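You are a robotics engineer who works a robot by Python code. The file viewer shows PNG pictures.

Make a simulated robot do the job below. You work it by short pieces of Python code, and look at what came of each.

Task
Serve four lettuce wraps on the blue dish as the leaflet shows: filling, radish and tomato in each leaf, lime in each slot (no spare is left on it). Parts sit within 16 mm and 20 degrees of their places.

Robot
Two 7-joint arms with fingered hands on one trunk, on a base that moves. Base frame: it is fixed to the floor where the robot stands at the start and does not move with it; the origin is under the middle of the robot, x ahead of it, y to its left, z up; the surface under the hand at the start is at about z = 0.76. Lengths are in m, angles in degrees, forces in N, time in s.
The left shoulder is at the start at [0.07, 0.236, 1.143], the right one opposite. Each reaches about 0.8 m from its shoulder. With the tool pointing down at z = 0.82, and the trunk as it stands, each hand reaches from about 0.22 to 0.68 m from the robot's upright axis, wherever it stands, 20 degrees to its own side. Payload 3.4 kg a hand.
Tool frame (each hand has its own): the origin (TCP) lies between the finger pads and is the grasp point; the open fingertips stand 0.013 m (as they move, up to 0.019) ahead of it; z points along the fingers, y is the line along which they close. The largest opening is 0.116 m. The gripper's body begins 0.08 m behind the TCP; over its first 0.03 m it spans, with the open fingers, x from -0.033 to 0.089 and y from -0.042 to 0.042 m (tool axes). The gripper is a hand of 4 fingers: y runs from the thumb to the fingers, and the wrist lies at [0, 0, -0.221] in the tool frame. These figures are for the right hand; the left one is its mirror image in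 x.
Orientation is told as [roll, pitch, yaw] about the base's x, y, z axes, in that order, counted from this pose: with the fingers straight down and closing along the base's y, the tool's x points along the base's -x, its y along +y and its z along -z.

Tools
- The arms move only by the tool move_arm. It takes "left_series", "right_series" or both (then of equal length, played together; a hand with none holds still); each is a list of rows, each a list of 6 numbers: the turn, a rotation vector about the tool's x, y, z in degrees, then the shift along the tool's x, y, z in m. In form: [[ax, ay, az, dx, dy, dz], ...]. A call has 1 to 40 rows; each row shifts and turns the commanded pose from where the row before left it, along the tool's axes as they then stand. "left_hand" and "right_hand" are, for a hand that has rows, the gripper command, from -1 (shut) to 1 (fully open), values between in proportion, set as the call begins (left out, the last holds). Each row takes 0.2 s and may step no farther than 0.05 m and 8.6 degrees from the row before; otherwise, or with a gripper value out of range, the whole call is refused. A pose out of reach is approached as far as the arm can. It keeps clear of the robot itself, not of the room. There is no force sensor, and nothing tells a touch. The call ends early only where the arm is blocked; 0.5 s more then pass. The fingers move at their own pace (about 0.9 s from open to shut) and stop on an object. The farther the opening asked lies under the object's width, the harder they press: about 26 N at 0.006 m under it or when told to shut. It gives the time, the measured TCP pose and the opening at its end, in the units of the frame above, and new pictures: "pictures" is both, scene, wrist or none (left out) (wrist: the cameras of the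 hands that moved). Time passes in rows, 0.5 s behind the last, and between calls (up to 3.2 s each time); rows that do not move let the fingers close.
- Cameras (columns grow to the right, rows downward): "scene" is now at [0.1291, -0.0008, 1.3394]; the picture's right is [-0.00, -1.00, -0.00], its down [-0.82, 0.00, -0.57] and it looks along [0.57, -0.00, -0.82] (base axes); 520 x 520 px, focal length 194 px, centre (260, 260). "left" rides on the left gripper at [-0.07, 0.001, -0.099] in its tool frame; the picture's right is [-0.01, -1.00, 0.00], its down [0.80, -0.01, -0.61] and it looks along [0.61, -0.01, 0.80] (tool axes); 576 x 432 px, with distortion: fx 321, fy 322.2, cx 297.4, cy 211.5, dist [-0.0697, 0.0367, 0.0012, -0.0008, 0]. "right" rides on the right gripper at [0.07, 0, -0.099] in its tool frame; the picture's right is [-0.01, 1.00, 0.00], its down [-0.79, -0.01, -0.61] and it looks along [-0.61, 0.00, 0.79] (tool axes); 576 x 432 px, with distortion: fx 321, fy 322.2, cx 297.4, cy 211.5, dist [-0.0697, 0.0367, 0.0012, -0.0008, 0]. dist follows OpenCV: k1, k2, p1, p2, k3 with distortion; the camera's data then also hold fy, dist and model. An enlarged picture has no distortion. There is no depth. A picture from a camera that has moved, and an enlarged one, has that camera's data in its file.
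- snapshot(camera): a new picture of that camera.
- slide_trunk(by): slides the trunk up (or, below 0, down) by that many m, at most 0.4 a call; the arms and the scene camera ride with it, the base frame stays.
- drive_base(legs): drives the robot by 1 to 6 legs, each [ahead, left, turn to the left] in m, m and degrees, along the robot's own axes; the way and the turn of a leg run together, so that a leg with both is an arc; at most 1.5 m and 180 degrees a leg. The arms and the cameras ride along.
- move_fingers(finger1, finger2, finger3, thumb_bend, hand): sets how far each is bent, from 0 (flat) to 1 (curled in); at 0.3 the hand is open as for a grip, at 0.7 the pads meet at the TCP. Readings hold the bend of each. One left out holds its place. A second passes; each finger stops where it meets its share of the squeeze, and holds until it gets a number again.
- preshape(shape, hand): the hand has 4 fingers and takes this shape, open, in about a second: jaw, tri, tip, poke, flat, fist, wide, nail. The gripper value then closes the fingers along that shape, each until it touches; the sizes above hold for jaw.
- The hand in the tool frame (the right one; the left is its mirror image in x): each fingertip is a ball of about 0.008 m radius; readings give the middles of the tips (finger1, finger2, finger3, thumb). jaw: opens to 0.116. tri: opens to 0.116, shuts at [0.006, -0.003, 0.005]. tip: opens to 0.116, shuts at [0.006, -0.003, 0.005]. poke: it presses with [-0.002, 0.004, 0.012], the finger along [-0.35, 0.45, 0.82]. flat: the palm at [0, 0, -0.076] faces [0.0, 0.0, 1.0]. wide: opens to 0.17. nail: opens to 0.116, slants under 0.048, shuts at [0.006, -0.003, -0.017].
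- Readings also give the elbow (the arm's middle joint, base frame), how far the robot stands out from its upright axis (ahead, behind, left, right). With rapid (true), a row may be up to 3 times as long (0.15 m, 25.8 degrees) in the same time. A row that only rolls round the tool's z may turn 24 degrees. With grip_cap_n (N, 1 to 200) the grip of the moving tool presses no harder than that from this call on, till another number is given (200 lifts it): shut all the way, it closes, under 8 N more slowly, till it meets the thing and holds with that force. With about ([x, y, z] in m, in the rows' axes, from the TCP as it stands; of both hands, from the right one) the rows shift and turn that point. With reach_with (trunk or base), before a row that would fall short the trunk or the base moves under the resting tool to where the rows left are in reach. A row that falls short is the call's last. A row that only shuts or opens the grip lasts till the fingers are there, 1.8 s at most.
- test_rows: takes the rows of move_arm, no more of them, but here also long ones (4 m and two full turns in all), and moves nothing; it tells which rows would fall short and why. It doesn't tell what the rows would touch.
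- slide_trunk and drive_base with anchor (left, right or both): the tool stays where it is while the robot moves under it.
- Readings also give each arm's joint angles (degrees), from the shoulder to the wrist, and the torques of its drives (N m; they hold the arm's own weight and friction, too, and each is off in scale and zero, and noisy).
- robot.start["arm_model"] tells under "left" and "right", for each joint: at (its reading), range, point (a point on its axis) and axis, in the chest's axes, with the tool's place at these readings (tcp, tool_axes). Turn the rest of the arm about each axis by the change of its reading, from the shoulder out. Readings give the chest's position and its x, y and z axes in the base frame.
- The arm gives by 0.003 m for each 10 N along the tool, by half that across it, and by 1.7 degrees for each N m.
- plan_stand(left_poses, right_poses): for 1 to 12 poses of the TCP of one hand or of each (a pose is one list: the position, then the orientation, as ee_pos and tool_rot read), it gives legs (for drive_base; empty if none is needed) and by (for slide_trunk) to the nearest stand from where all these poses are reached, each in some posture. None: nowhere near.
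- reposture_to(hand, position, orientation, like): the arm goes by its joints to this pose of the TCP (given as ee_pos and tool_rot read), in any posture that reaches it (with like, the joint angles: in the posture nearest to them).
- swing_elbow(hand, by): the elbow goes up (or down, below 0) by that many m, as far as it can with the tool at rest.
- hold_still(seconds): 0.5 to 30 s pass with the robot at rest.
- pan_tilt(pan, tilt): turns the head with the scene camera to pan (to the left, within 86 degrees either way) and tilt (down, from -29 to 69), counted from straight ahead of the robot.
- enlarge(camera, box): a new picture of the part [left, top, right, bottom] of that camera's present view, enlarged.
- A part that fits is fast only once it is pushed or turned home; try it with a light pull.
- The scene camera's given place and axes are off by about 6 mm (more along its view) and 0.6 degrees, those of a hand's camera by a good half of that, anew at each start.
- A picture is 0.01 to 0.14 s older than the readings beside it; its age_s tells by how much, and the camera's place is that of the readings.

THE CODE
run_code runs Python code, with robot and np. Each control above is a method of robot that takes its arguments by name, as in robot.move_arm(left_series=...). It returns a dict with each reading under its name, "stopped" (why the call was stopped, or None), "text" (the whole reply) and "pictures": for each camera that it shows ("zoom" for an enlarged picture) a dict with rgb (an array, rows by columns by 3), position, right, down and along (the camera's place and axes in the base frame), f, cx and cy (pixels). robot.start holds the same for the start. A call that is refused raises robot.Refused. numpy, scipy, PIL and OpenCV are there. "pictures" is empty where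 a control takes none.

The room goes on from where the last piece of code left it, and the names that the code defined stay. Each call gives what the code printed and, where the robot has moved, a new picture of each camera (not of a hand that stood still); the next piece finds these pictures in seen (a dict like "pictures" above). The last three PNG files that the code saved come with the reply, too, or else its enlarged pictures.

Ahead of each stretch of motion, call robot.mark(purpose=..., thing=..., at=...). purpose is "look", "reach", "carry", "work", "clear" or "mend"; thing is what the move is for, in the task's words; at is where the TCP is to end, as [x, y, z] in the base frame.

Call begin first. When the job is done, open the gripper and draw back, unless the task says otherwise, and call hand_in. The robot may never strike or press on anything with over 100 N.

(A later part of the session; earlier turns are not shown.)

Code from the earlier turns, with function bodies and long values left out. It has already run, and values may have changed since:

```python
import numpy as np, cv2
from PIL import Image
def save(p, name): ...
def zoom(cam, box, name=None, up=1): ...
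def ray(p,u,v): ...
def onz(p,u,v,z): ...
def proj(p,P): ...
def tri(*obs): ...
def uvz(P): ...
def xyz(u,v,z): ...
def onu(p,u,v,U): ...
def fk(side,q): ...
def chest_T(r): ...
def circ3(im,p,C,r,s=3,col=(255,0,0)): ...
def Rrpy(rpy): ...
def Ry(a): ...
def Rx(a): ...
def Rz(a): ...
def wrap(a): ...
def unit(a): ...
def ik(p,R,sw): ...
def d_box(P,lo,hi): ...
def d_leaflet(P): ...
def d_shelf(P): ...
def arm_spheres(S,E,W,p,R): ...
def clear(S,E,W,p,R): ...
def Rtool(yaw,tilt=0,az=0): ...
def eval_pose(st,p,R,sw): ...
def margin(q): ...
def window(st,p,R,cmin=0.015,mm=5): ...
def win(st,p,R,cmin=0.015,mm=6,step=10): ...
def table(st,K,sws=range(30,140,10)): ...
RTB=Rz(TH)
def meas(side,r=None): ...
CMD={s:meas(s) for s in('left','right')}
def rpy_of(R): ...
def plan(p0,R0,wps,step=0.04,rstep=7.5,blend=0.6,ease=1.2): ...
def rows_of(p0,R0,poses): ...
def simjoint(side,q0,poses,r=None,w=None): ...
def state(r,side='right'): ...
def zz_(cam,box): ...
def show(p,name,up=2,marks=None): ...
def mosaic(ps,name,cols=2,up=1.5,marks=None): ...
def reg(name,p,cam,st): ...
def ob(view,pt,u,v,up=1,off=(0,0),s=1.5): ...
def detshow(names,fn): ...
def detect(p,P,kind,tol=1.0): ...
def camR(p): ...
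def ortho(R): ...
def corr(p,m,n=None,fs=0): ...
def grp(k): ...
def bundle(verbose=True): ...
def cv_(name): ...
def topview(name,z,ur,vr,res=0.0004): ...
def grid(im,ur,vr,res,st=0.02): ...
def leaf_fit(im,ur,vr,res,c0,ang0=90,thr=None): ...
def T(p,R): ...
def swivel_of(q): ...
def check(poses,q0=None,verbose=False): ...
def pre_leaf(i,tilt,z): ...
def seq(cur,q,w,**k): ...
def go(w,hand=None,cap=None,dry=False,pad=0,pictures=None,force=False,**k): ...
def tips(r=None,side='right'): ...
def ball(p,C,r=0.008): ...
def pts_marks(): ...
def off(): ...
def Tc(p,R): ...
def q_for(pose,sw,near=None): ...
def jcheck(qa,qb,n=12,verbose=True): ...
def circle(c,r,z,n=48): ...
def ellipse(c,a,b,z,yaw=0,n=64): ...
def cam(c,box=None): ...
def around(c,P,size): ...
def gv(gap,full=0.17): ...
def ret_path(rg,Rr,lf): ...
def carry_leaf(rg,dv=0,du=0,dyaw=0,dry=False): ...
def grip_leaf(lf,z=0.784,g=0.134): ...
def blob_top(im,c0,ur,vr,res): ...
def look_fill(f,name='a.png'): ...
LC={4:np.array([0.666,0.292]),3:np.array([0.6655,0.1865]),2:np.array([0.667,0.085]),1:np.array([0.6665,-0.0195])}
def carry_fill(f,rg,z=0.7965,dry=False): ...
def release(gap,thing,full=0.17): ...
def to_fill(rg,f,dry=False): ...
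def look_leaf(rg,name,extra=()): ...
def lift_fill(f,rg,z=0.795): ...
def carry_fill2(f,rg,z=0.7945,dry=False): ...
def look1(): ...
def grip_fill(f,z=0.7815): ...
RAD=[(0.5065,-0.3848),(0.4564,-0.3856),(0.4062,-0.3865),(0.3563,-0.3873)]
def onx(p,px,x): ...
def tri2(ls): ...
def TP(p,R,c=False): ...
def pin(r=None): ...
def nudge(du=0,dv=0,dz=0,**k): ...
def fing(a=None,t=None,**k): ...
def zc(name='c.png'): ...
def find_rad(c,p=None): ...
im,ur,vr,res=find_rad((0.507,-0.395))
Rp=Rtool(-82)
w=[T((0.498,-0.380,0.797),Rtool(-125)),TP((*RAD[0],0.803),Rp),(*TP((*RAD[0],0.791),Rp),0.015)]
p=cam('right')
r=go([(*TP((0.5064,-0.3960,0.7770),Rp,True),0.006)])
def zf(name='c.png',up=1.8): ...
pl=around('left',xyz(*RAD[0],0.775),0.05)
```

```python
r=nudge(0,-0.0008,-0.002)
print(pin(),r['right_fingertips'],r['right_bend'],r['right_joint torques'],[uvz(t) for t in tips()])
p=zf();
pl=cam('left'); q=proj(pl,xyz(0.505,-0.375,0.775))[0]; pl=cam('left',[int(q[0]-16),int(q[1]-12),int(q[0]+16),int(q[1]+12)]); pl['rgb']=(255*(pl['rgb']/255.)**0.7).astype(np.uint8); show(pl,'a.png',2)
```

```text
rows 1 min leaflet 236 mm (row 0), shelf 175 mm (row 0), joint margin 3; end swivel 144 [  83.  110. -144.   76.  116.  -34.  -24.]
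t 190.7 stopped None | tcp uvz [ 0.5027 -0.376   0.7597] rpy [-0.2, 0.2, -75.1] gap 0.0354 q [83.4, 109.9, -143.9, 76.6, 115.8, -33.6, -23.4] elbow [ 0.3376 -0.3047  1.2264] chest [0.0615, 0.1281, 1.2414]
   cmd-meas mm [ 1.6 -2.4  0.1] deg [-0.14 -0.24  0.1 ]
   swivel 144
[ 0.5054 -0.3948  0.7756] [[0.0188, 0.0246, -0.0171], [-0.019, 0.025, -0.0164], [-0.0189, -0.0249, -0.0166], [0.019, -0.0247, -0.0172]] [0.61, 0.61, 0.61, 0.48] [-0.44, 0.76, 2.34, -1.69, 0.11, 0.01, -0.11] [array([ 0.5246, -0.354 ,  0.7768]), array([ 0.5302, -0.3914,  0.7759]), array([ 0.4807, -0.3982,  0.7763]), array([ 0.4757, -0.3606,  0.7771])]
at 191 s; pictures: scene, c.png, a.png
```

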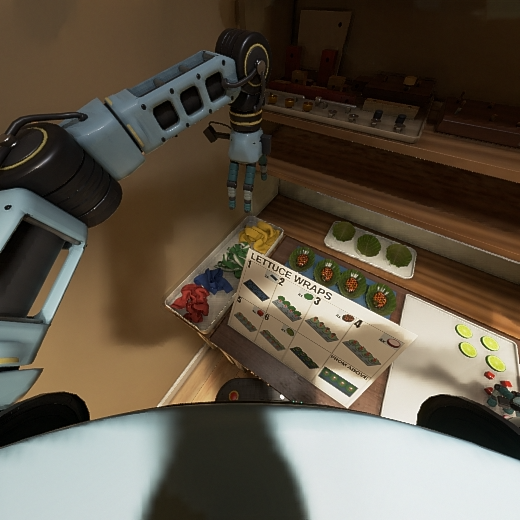

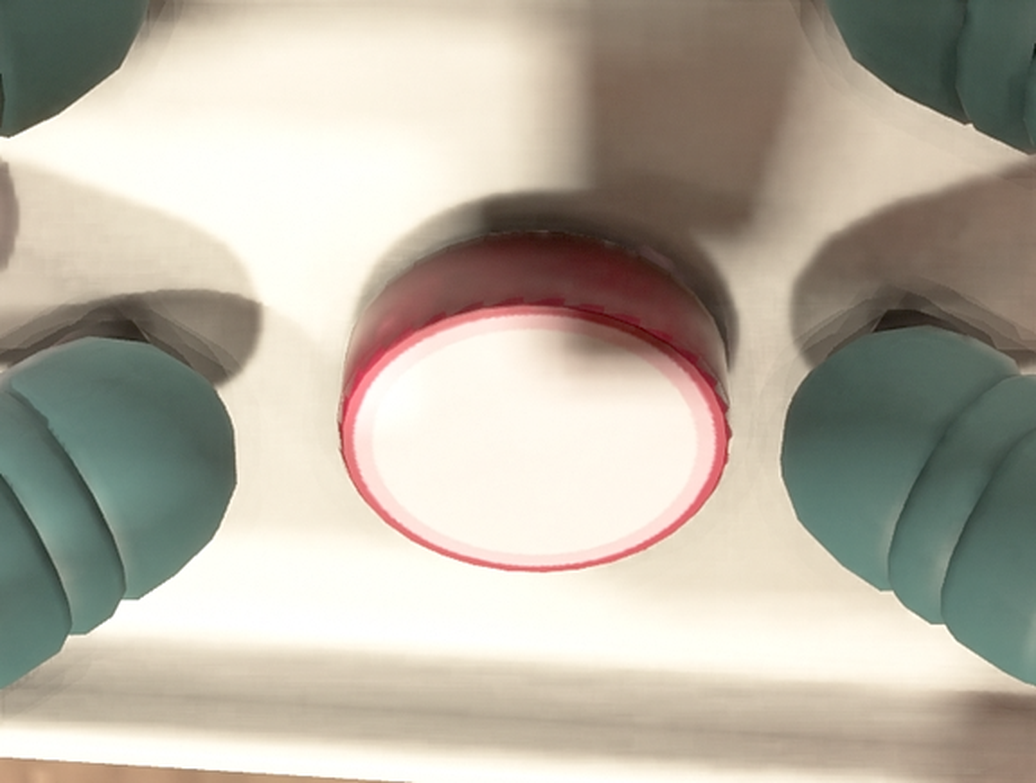

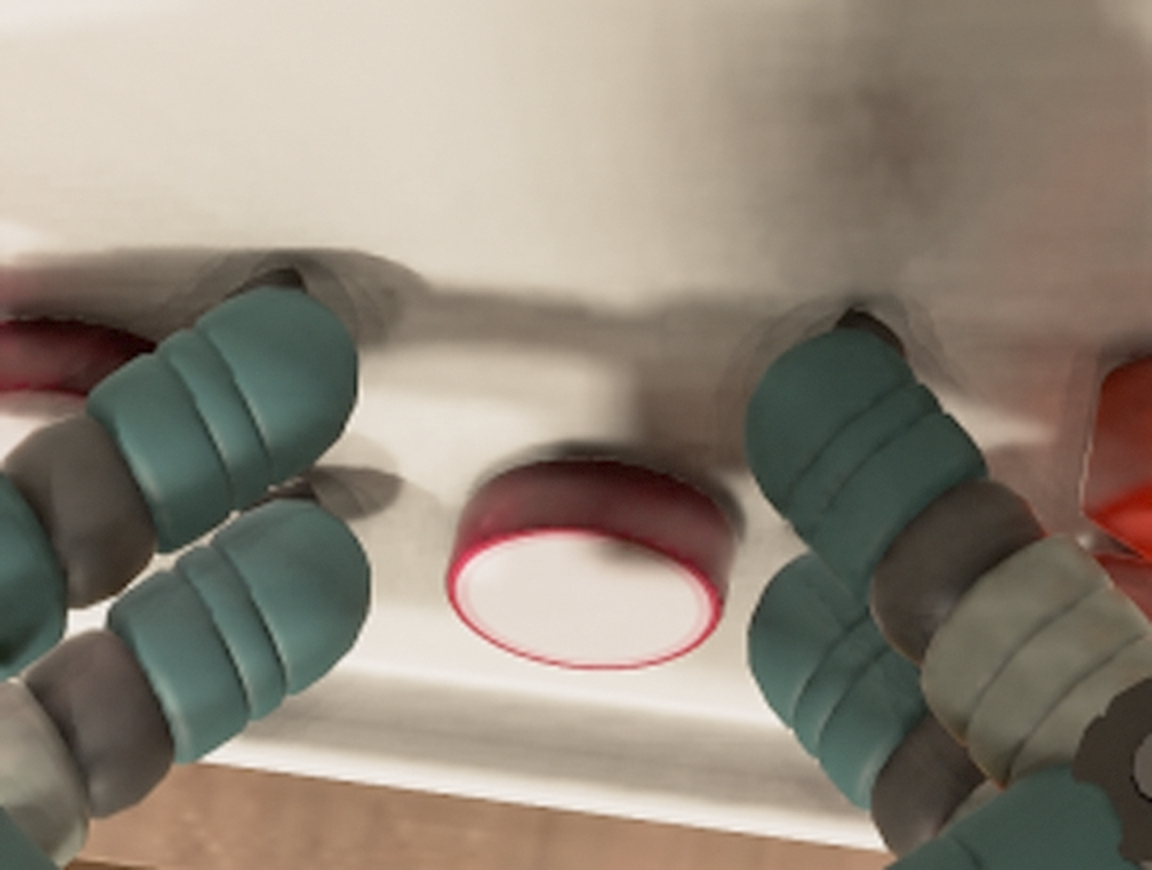

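```python
r=nudge(0.0012,0,-0.0016)
print(pin(),r['right_fingertips'],r['right_bend'],r['right_joint torques'],[uvz(t) for t in tips()])
p=zf();
pl=cam('left'); q=proj(pl,xyz(0.505,-0.375,0.775))[0]; pl=cam('left',[int(q[0]-16),int(q[1]-12),int(q[0]+16),int(q[1]+12)]); pl['rgb']=(255*(pl['rgb']/255.)**0.7).astype(np.uint8); show(pl,'a.png',2)
```

```text
rows 1 min leaflet 235 mm (row 0), shelf 174 mm (row 0), joint margin 2; end swivel 144 [  84.  109. -145.   76.  116.  -34.  -24.]
t 191.3 stopped None | tcp uvz [ 0.5034 -0.3778  0.7588] rpy [-0.2, 0.1, -75.1] gap 0.0351 q [83.8, 109.6, -144.3, 76.1, 116.1, -33.7, -23.6] elbow [ 0.3397 -0.3025  1.2287] chest [0.0612, 0.1284, 1.2415]
   cmd-meas mm [ 2.1 -0.6 -0.6] deg [-0.05 -0.22  0.1 ]
   swivel 144
[ 0.5061 -0.3966  0.7748] [[0.0188, 0.0246, -0.0171], [-0.019, 0.025, -0.0164], [-0.0189, -0.0249, -0.0166], [0.019, -0.0247, -0.0172]] [0.61, 0.61, 0.61, 0.48] [-0.58, 0.46, 2.23, -1.63, 0.13, 0.11, -0.11] [array([ 0.5253, -0.3558,  0.7758]), array([ 0.5308, -0.3932,  0.7751]), array([ 0.4814, -0.3999,  0.7755]), array([ 0.4764, -0.3624,  0.7761])]
at 191 s; pictures: scene, c.png, a.png
```

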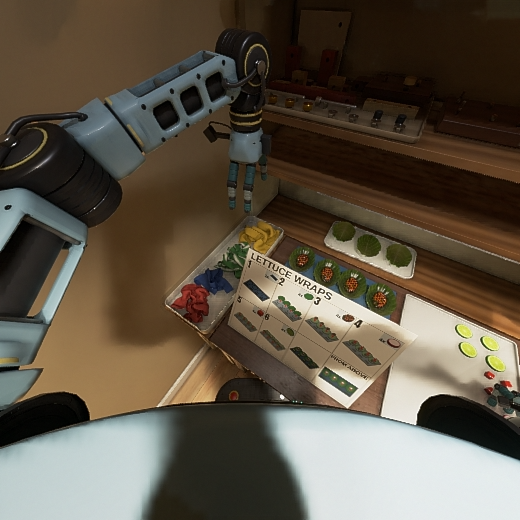

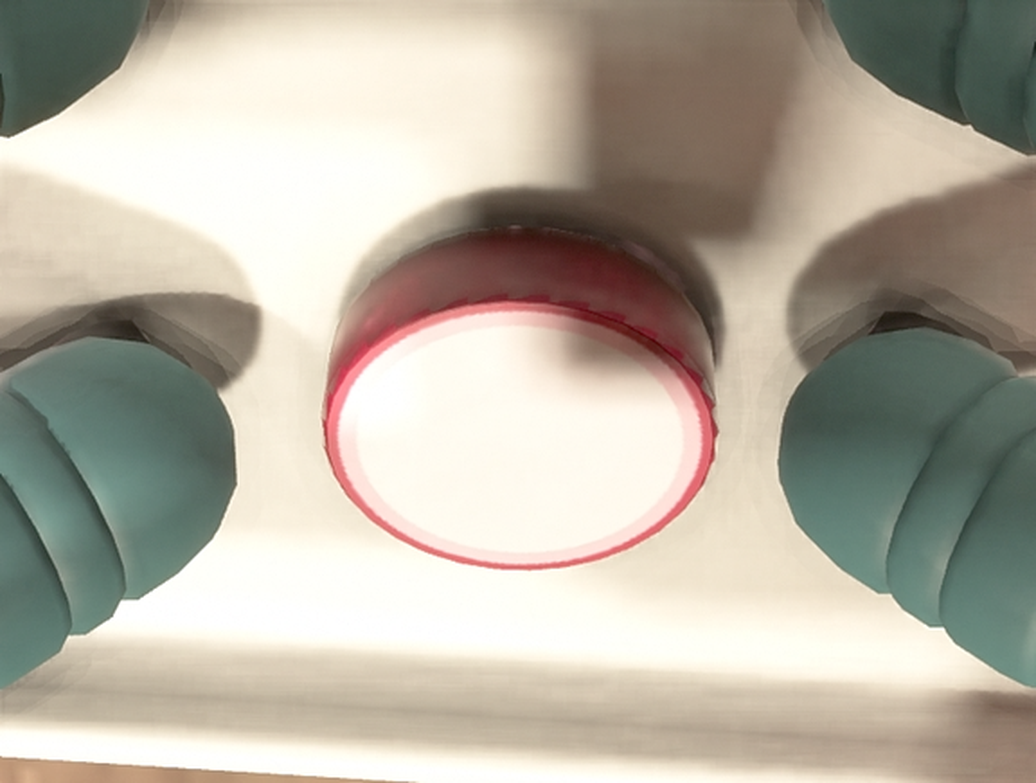

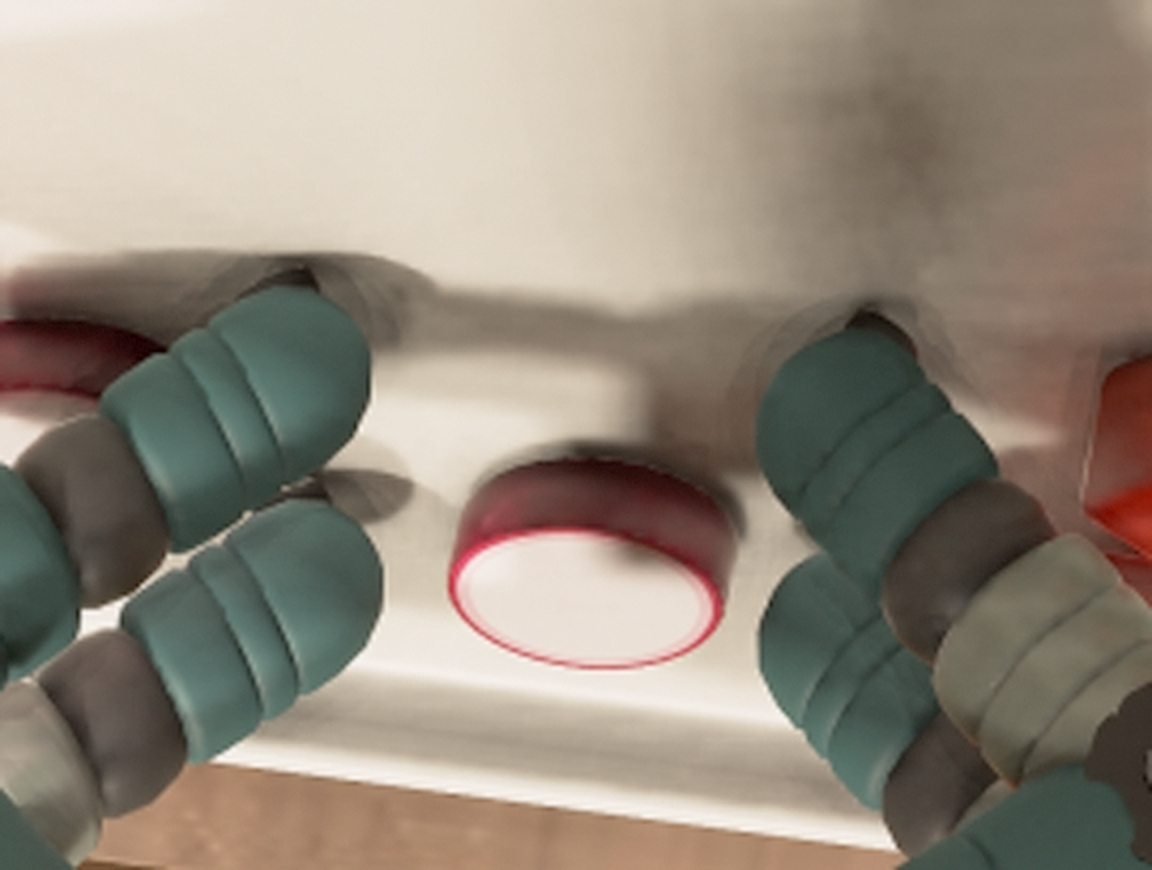

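```python
r=go([CMD['right']],hand=-1,cap=5,ease=0.01)
print(pin(),r['right_fingertips'],r['right_bend'],r['right_joint torques'],[uvz(t) for t in tips()])
p=zf();
def zl(P,name='a.png',h=16):
    pl=cam('left'); q=proj(pl,P)[0]; pl=cam('left',[int(q[0]-h),int(q[1]-h*0.75),int(q[0]+h),int(q[1]+h*0.75)]); pl['rgb']=(255*(pl['rgb']/255.)**0.7).astype(np.uint8); show(pl,name,1.8); return pl
zl(xyz(0.505,-0.375,0.775));
```

```text
rows 1 min leaflet 235 mm (row 0), shelf 174 mm (row 0), joint margin 2; end swivel 144 [  84.  109. -145.   75.  117.  -34.  -24.]
t 192.3 stopped None | tcp uvz [ 0.5048 -0.3774  0.7575] rpy [-0.2, 0.1, -75.1] gap 0.0123 q [83.8, 109.5, -144.3, 76.1, 116.1, -33.7, -23.5] elbow [ 0.3386 -0.3051  1.2246] chest [0.0615, 0.1281, 1.2414]
   cmd-meas mm [ 0.8 -1.   0.7] deg [-0.05 -0.22  0.1 ]
   swivel 144
[ 0.5074 -0.3963  0.7735] [[0.0181, 0.0134, -0.0171], [-0.0188, 0.0191, -0.0176], [-0.0193, -0.0197, -0.0171], [0.0182, -0.0118, -0.0174]] [0.72, 0.67, 0.66, 0.48] [-0.45, 1.01, 2.53, -1.43, 0.07, -0.02, -0.11] [array([ 0.5156, -0.3577,  0.7746]), array([ 0.5263, -0.3934,  0.775 ]), array([ 0.488 , -0.3993,  0.7746]), array([ 0.4906, -0.361 ,  0.775 ])]
at 193 s; pictures: scene, right, c.png, a.png
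```

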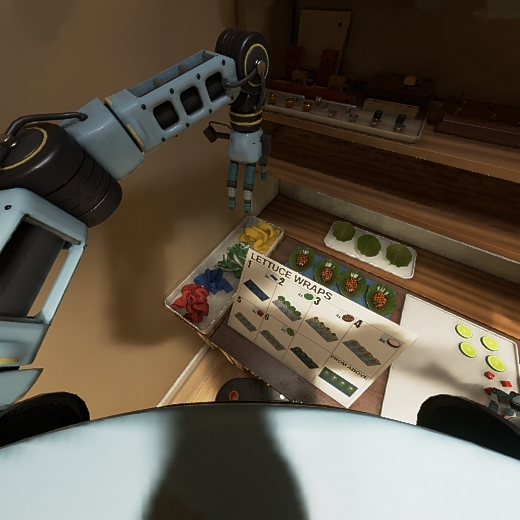

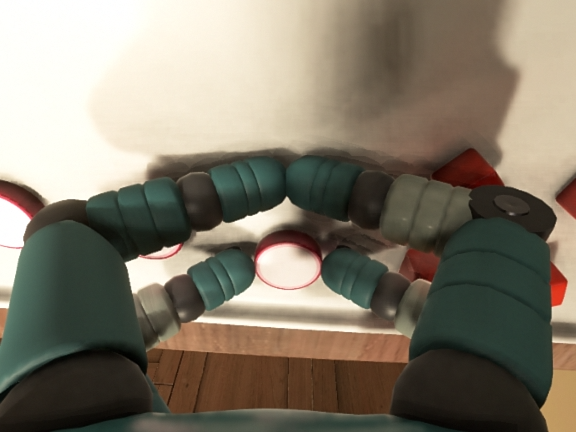

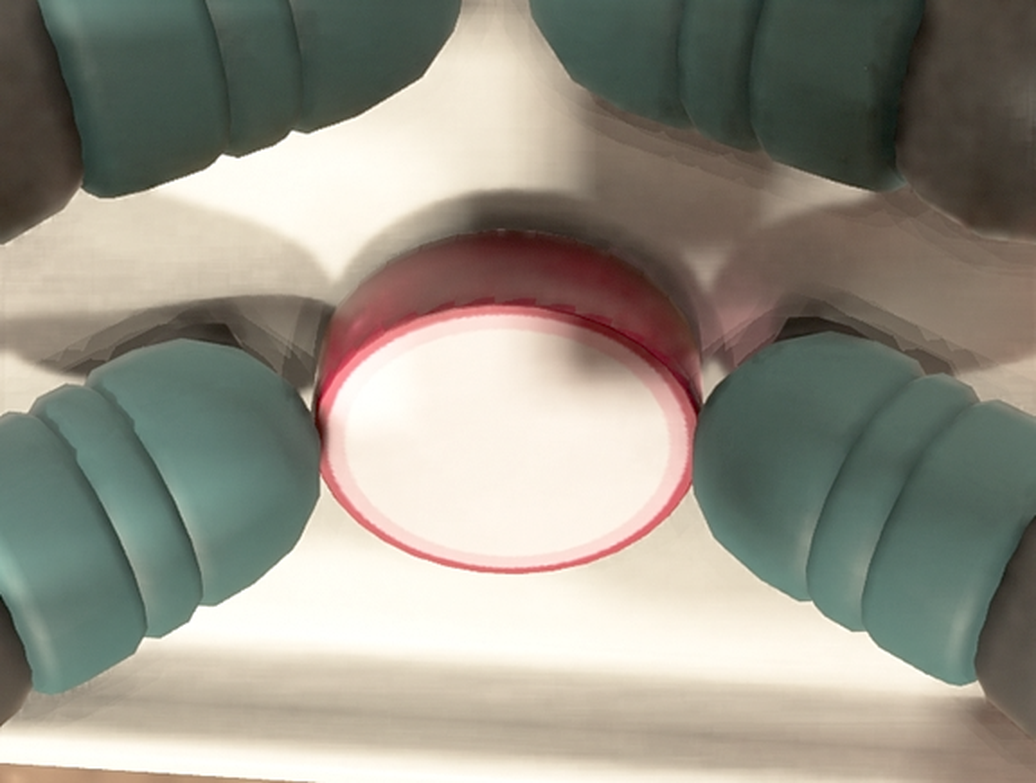

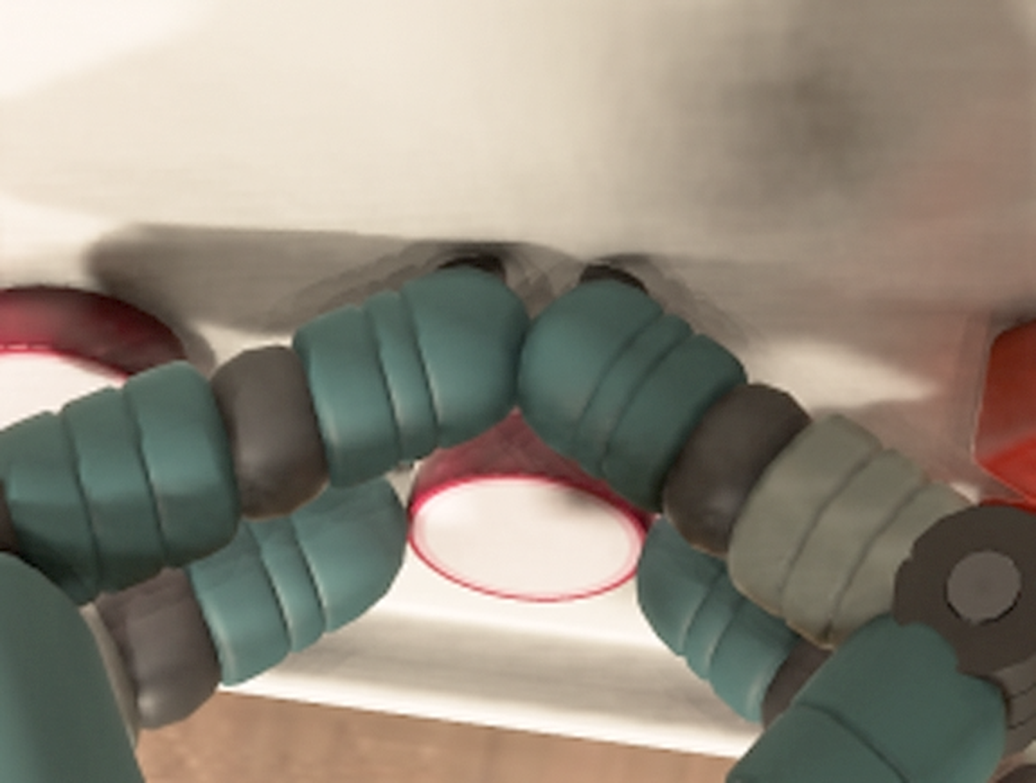

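```python
robot.mark(purpose='carry',thing='radish slice onto a filling',at=list(xyz(0.676,0.311,0.79)))
P,R=CMD['right']; r=go([(P+np.array([0,0,0.02]),R,0.008)])
print(pin(),r['right_fingertips'],r['right_bend'],[uvz(t) for t in tips()])
p=zf(); zl(xyz(0.505,-0.385,0.79));
```

```text
rows 4 min leaflet 236 mm (row 0), shelf 166 mm (row 3), joint margin 4; end swivel 140 [  79.  113. -136.   79.  112.  -37.  -22.]
t 194.0 stopped None | tcp uvz [ 0.5022 -0.3759  0.7764] rpy [-0.3, 0.1, -75.1] gap 0.005 q [78.4, 112.9, -136.1, 80.1, 112.0, -36.2, -21.0] elbow [ 0.3244 -0.3094  1.2387] chest [0.0614, 0.1281, 1.2414]
   cmd-meas mm [ 3.3 -2.5  1.8] deg [-0.02 -0.32  0.1 ]
   swivel 141
[ 0.5049 -0.3947  0.7924] [[0.0186, 0.0066, -0.0182], [-0.0188, 0.0176, -0.0184], [-0.0185, -0.018, -0.018], [0.0186, -0.0058, -0.0183]] [0.76, 0.69, 0.69, 0.55] [array([ 0.5063, -0.3566,  0.7946]), array([ 0.5223, -0.3921,  0.7947]), array([ 0.487 , -0.3967,  0.7945]), array([ 0.494 , -0.3583,  0.7948])]
at 194 s; pictures: scene, right, c.png, a.png
```

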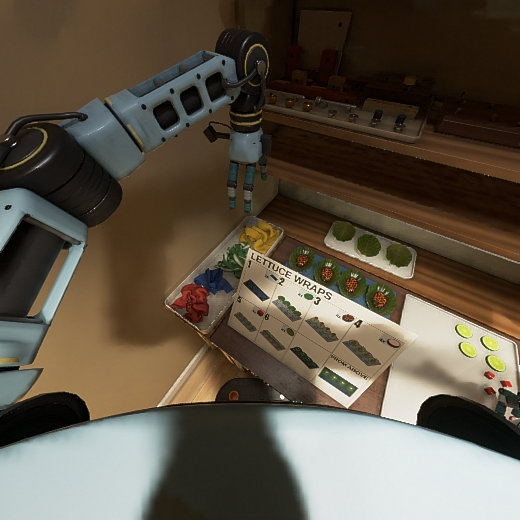

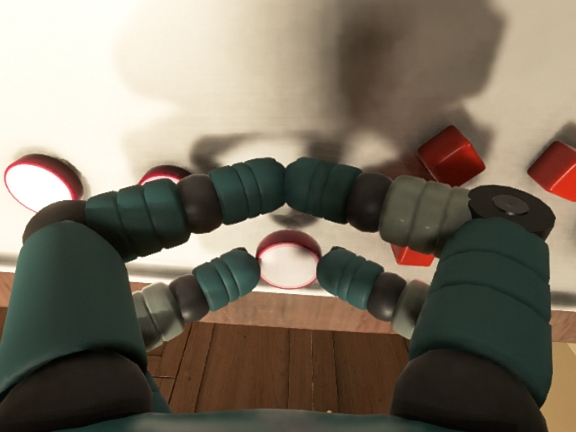

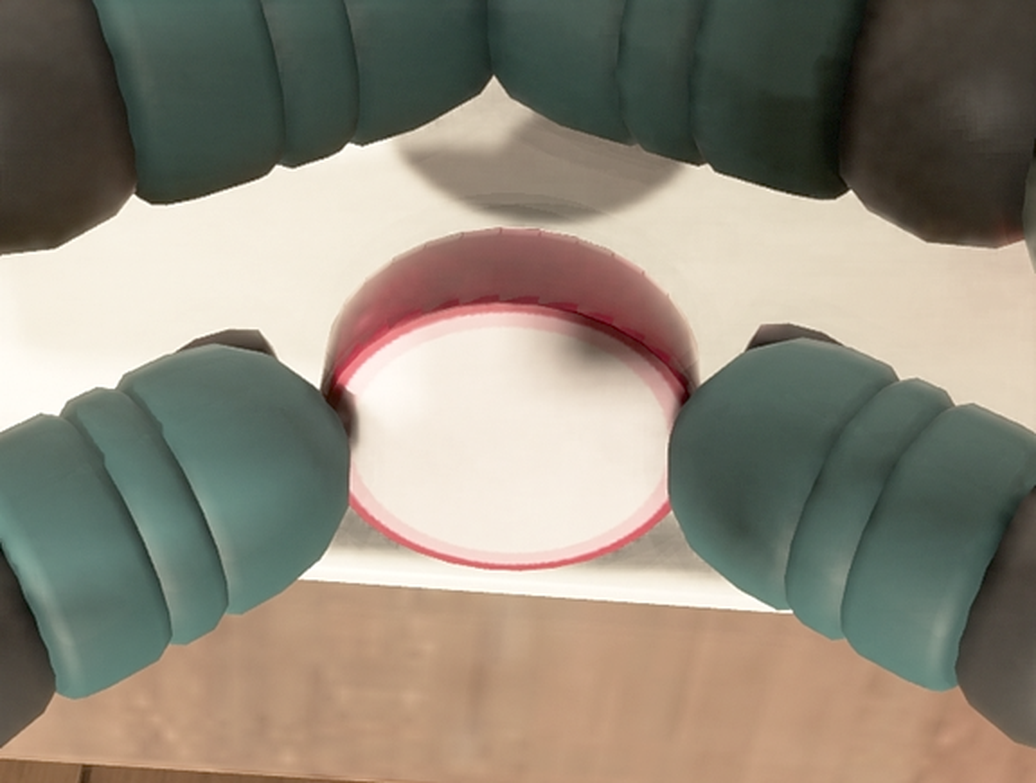

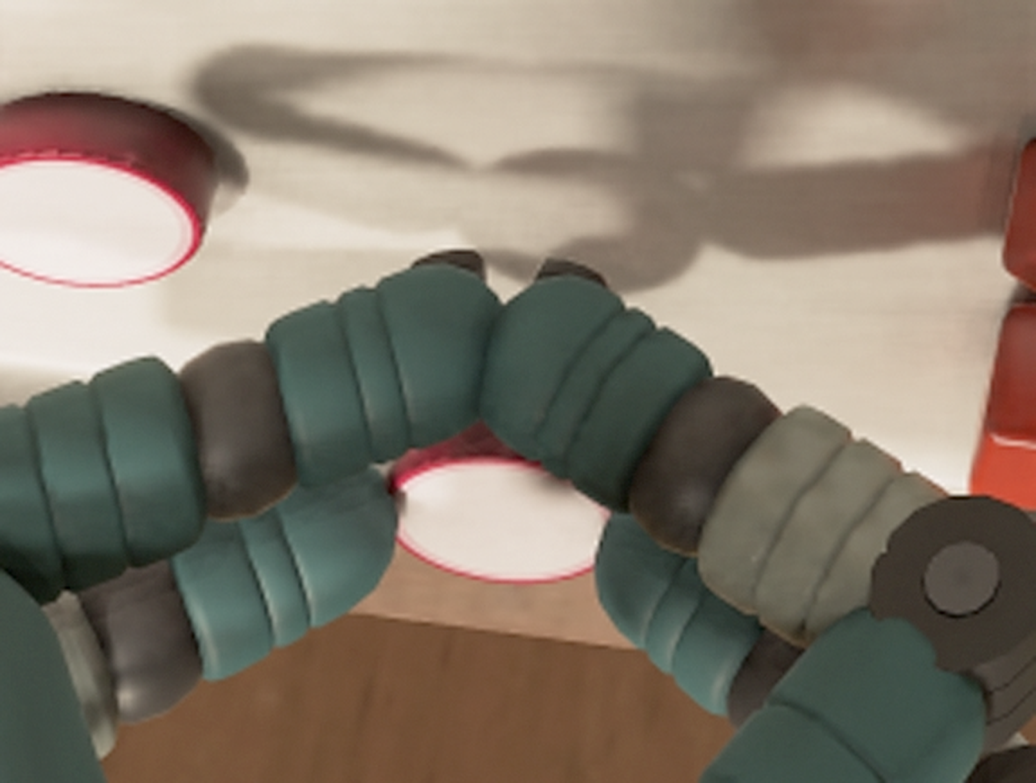

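```python
def fill_top(i,c=None):
    c=c or LC[i]
    a=around('left',xyz(*c,0.795),0.10); b=around('scene',xyz(*c,0.795),0.10)
    ur=(c[0]-0.04,c[0]+0.04); vr=(c[1]-0.03,c[1]+0.03); res=0.0002
    def feat(im):
        f=im.astype(np.float32); g=f[...,0]-f[...,2]; g=cv2.GaussianBlur(g,(0,0),2); return (g-g.mean())/g.std()
    best=[]
    sl=(slice(100,300),slice(90,210))
    for z in np.arange(0.790,0.806,0.0005):
        A=feat(topview(a,z,ur,vr,res)); B=feat(topview(b,z,ur,vr,res))
        m=cv2.matchTemplate(B[85:315,75:225],A[sl],cv2.TM_CCOEFF_NORMED)
        k=np.unravel_index(m.argmax(),m.shape); best.append((z,m.max(),(k[0]-15)*res,(k[1]-15)*res))
    best=np.array(best); sc=best[:,1]-np.hypot(best[:,2],best[:,3])*100; z=best[sc.argmax()]
    ims=[grid(topview(q,z[0],ur,vr,res),ur,vr,res,0.01) for q in (a,b)]
    return z,np.hstack(ims)
outs=[]
for i in (4,3,2,1):
    z,im=fill_top(i); print(i,LC[i],np.round(z,4)); outs.append(im)
Image.fromarray(np.vstack([np.hstack(outs[:2]),np.hstack(outs[2:])])).resize((1800,1200)).save('a.png')
```

```text
4 [0.666 0.292] [ 0.796   0.9502  0.0014 -0.0008]
3 (0.664, 0.186) [ 0.797   0.9466  0.0016 -0.0006]
2 (0.6675, 0.0845) [ 0.797   0.9759  0.0016 -0.001 ]
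1 (0.664, -0.02) [ 0.798   0.9747  0.002  -0.001 ]
at 194 s; pictures: a.png
```

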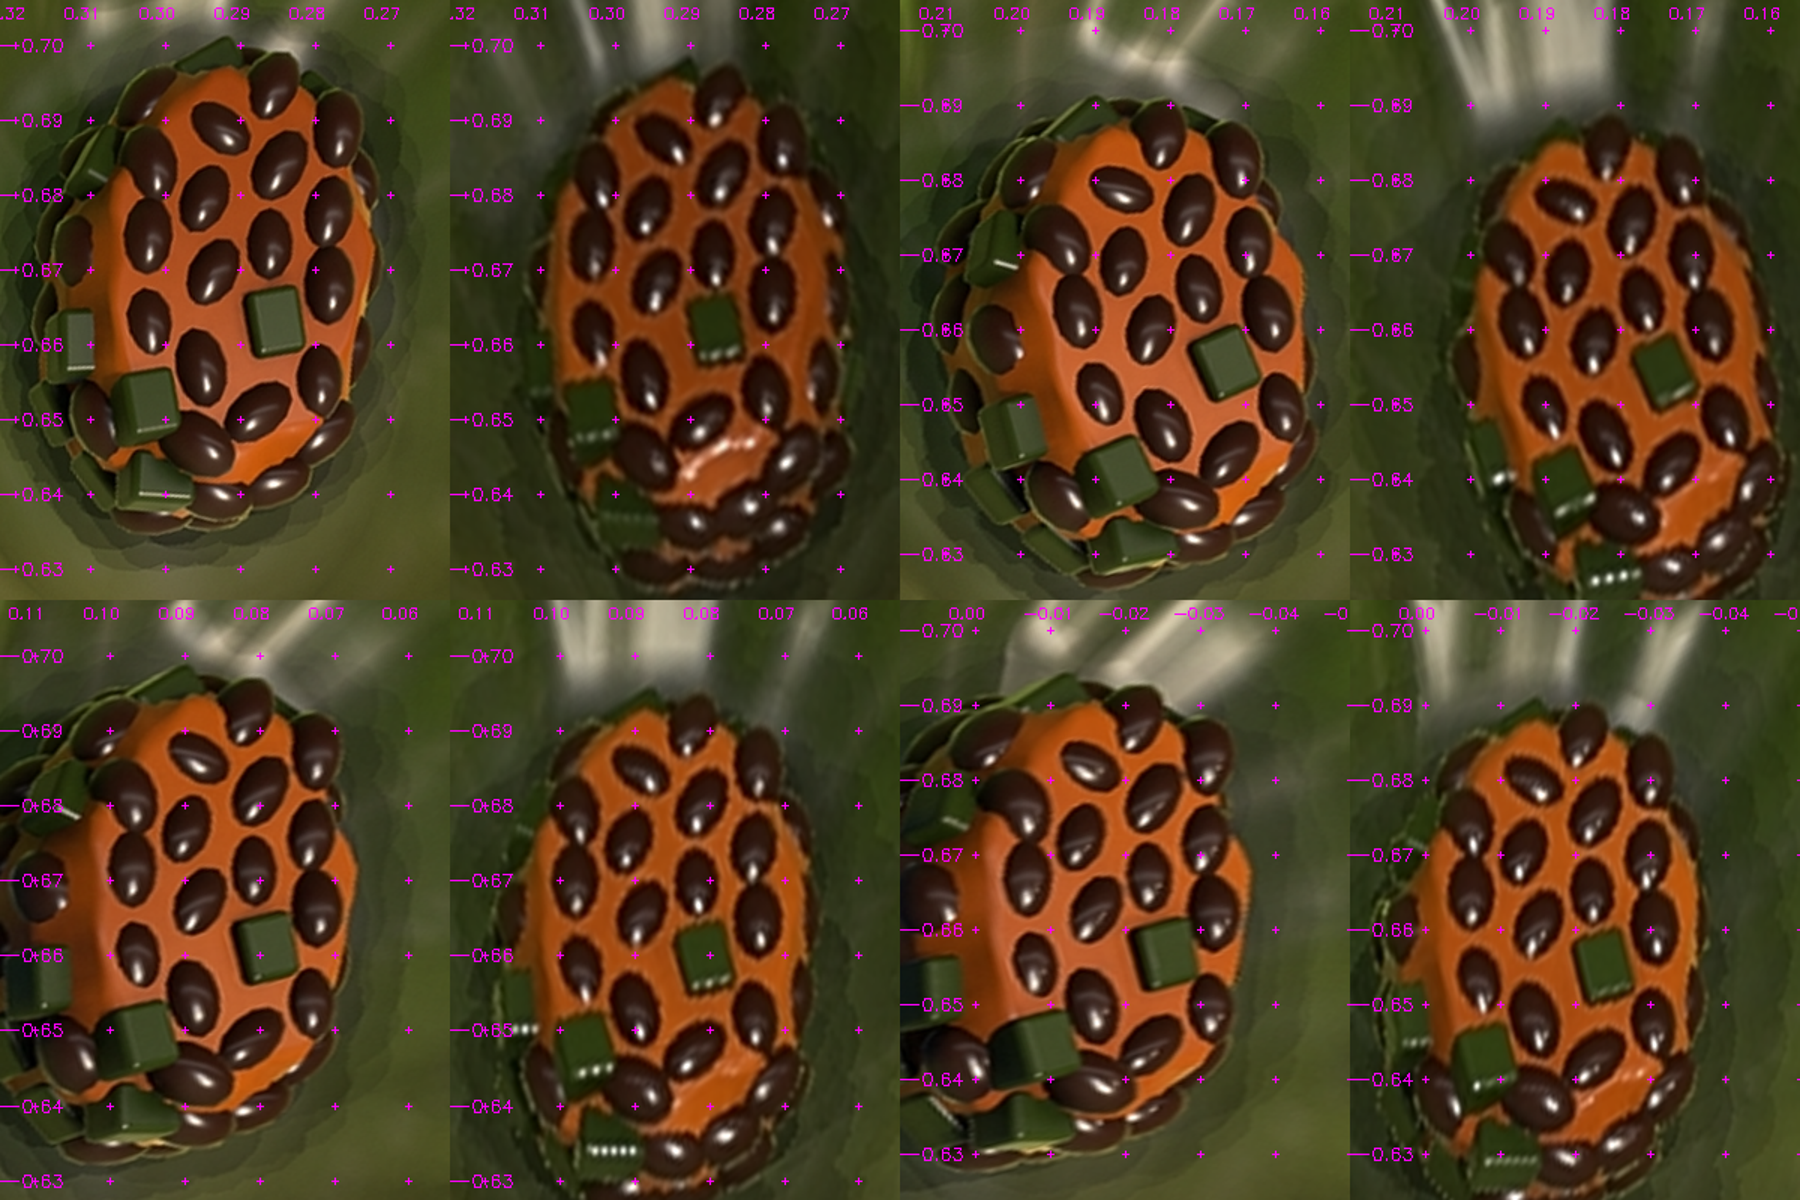

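```python
FT={4:(0.669,0.2895,0.796),3:(0.6605,0.1795,0.797),2:(0.6665,0.0845,0.797),1:(0.6625,-0.0195,0.798)}
RT={4:(0.6775,0.2903),3:(0.6700,0.1828),2:(0.6755,0.085),1:(0.672,-0.019)}
def carry_rad(rg,dry=False,dz=0.0105,yaw0=None):
    p=pin(); R0=RTB.T@CMD['right'][1]; Rq=Rtool(-90,9,90); u,v=RT[rg]; z=FT[rg][2]+dz
    w=[(*TP((p[0]+0.004,p[1]+0.012,0.812),R0),0.022),TP((0.59,-0.14,0.828),Rtool(-88,3,90))]
    if rg>1: w+=[TP((0.635,v-0.06,0.828),Rq)]
    w+=[(*TP((u-0.004,v-0.006,0.822),Rq),0.03),(*TP((u,v,z),Rq),0.01)]
    return go(w,blend=0.45,dry=dry)
carry_rad(4,dry=True)
```

```text
rows 22 min leaflet 64 mm (row 21), shelf 17 mm (row 19), joint margin 14; end swivel 94 [ 68.  12. -96.  30.  94. -59.  50.]
NOT MOVED: every row is in reach
at 194 s; pictures: scene
```

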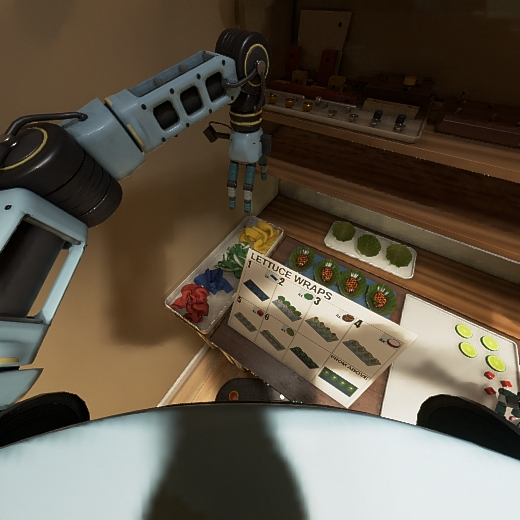

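```python
r=carry_rad(4)
print(pin(),r['right_fingertips'],[uvz(t) for t in tips()])
def look_top(rg,P=None,name='a.png',size=0.10,marks=None):
    P=xyz(*FT[rg]) if P is None else P
    a=around('left',P,size); b=around('scene',P,size); mosaic([a,b],name,2,1.6,marks); return a,b
look_top(4); p=cam('right'); show(p,'c.png',2)
```

```text
rows 22 min leaflet 64 mm (row 21), shelf 17 mm (row 19), joint margin 14; end swivel 94 [ 68.  12. -96.  30.  94. -59.  50.]
t 199.8 stopped None | tcp uvz [0.6789 0.3151 0.7926] rpy [-0.1, 8.9, -82.8] gap 0.0 q [68.0, 13.1, -94.8, 32.8, 92.2, -59.5, 51.5] elbow [0.4883 0.0669 1.1337] chest [0.0604, 0.1304, 1.2396]
   cmd-meas mm [-1.4 -3.5  1.1] deg [ 0.11 -0.09 -0.22]
   swivel 93
[0.679  0.2939 0.8055] [[0.019, 0.0064, -0.0164], [-0.0191, 0.0071, -0.0178], [-0.0188, -0.0056, -0.0178], [0.0188, -0.0049, -0.0173]] [array([0.6852, 0.3314, 0.8117]), array([0.6861, 0.2935, 0.8072]), array([0.6734, 0.2938, 0.8073]), array([0.6739, 0.331 , 0.8126])]
at 200 s; pictures: scene, right, a.png, c.png
```

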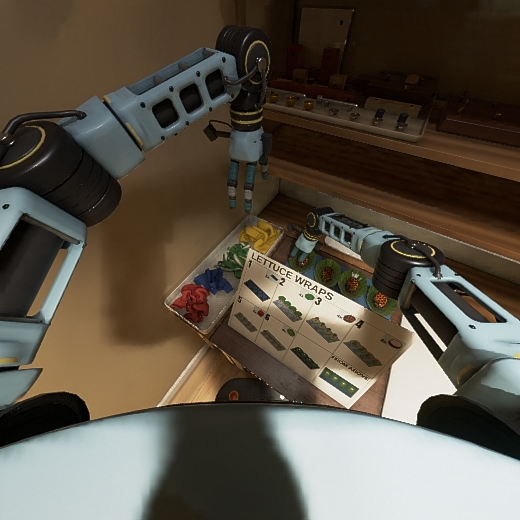

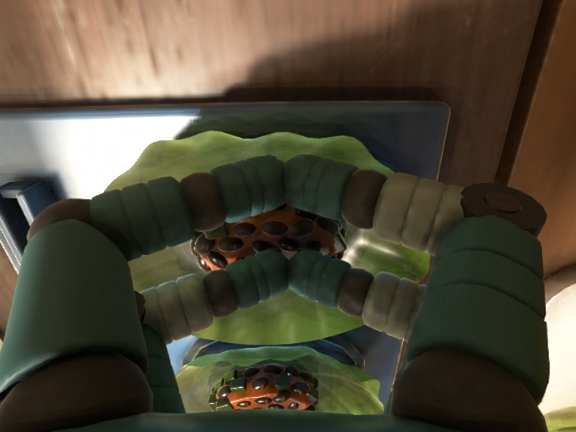

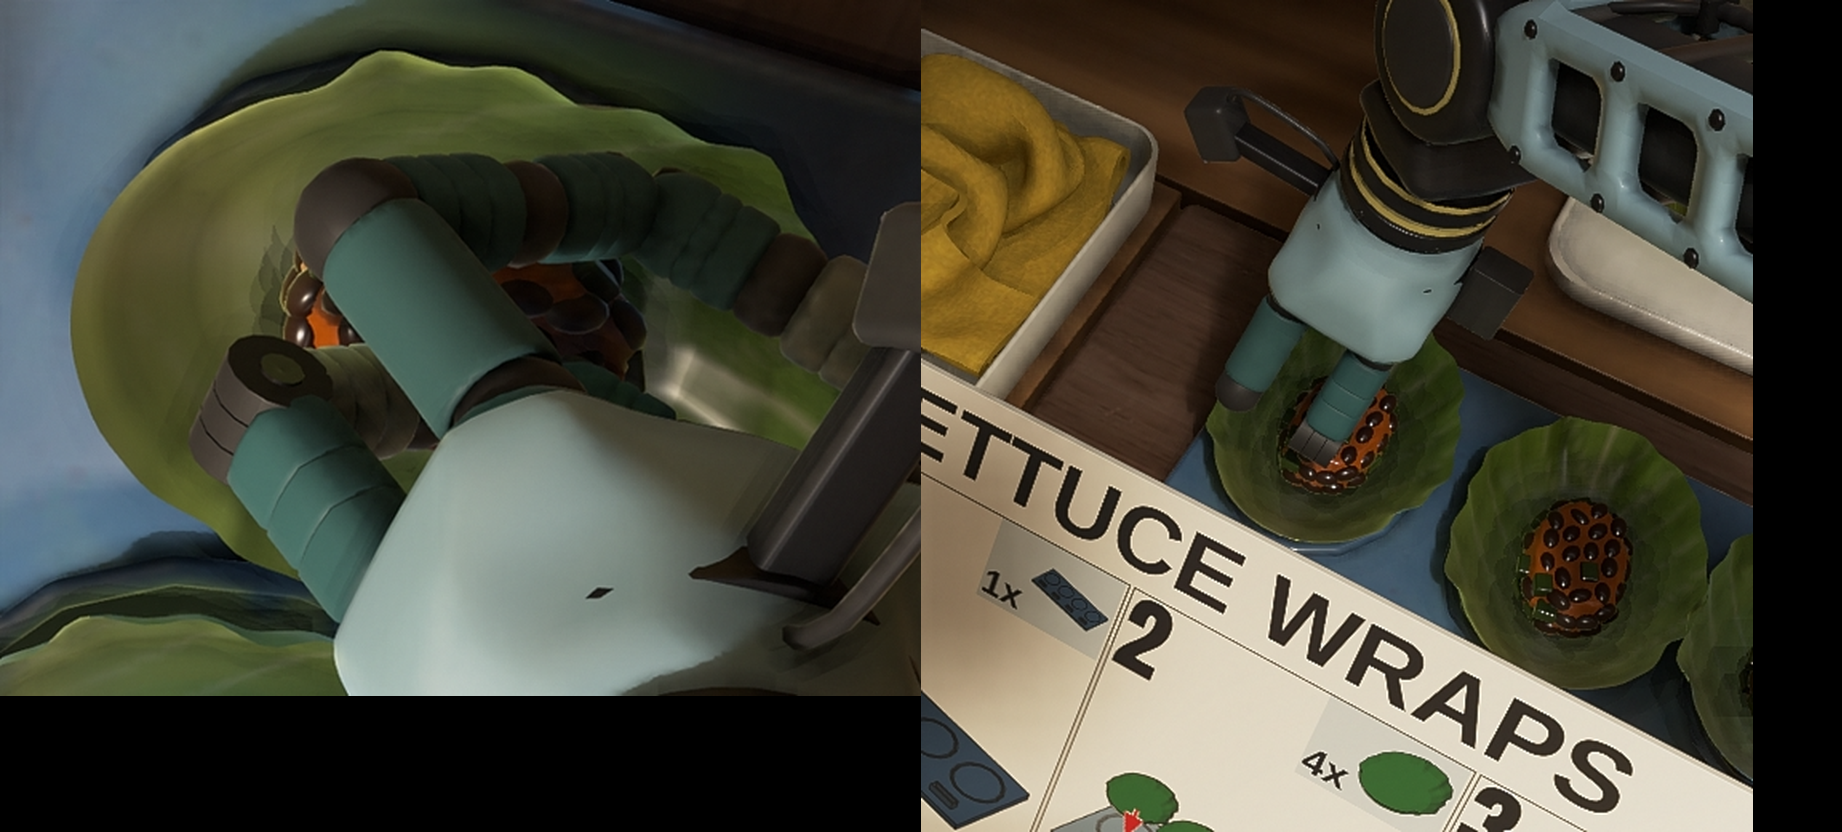

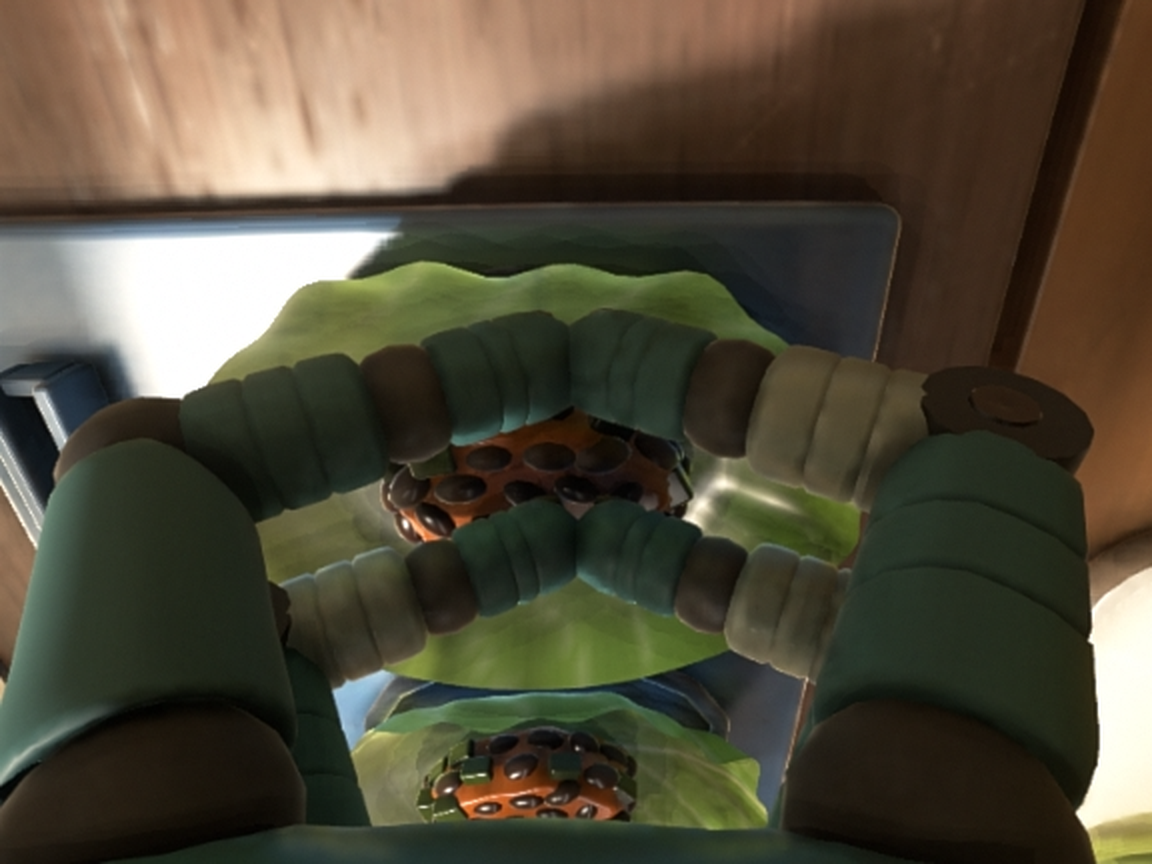

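```python
a=around('left',xyz(0.62,-0.05,0.78),0.35); b=around('scene',xyz(0.64,0.0,0.78),0.25)
mosaic([a,b],'a.png',2,1.7)
a=around('left',xyz(0.52,-0.28,0.78),0.45); show(a,'b.png',2)
```

```text
at 200 s; pictures: a.png, b.png
```

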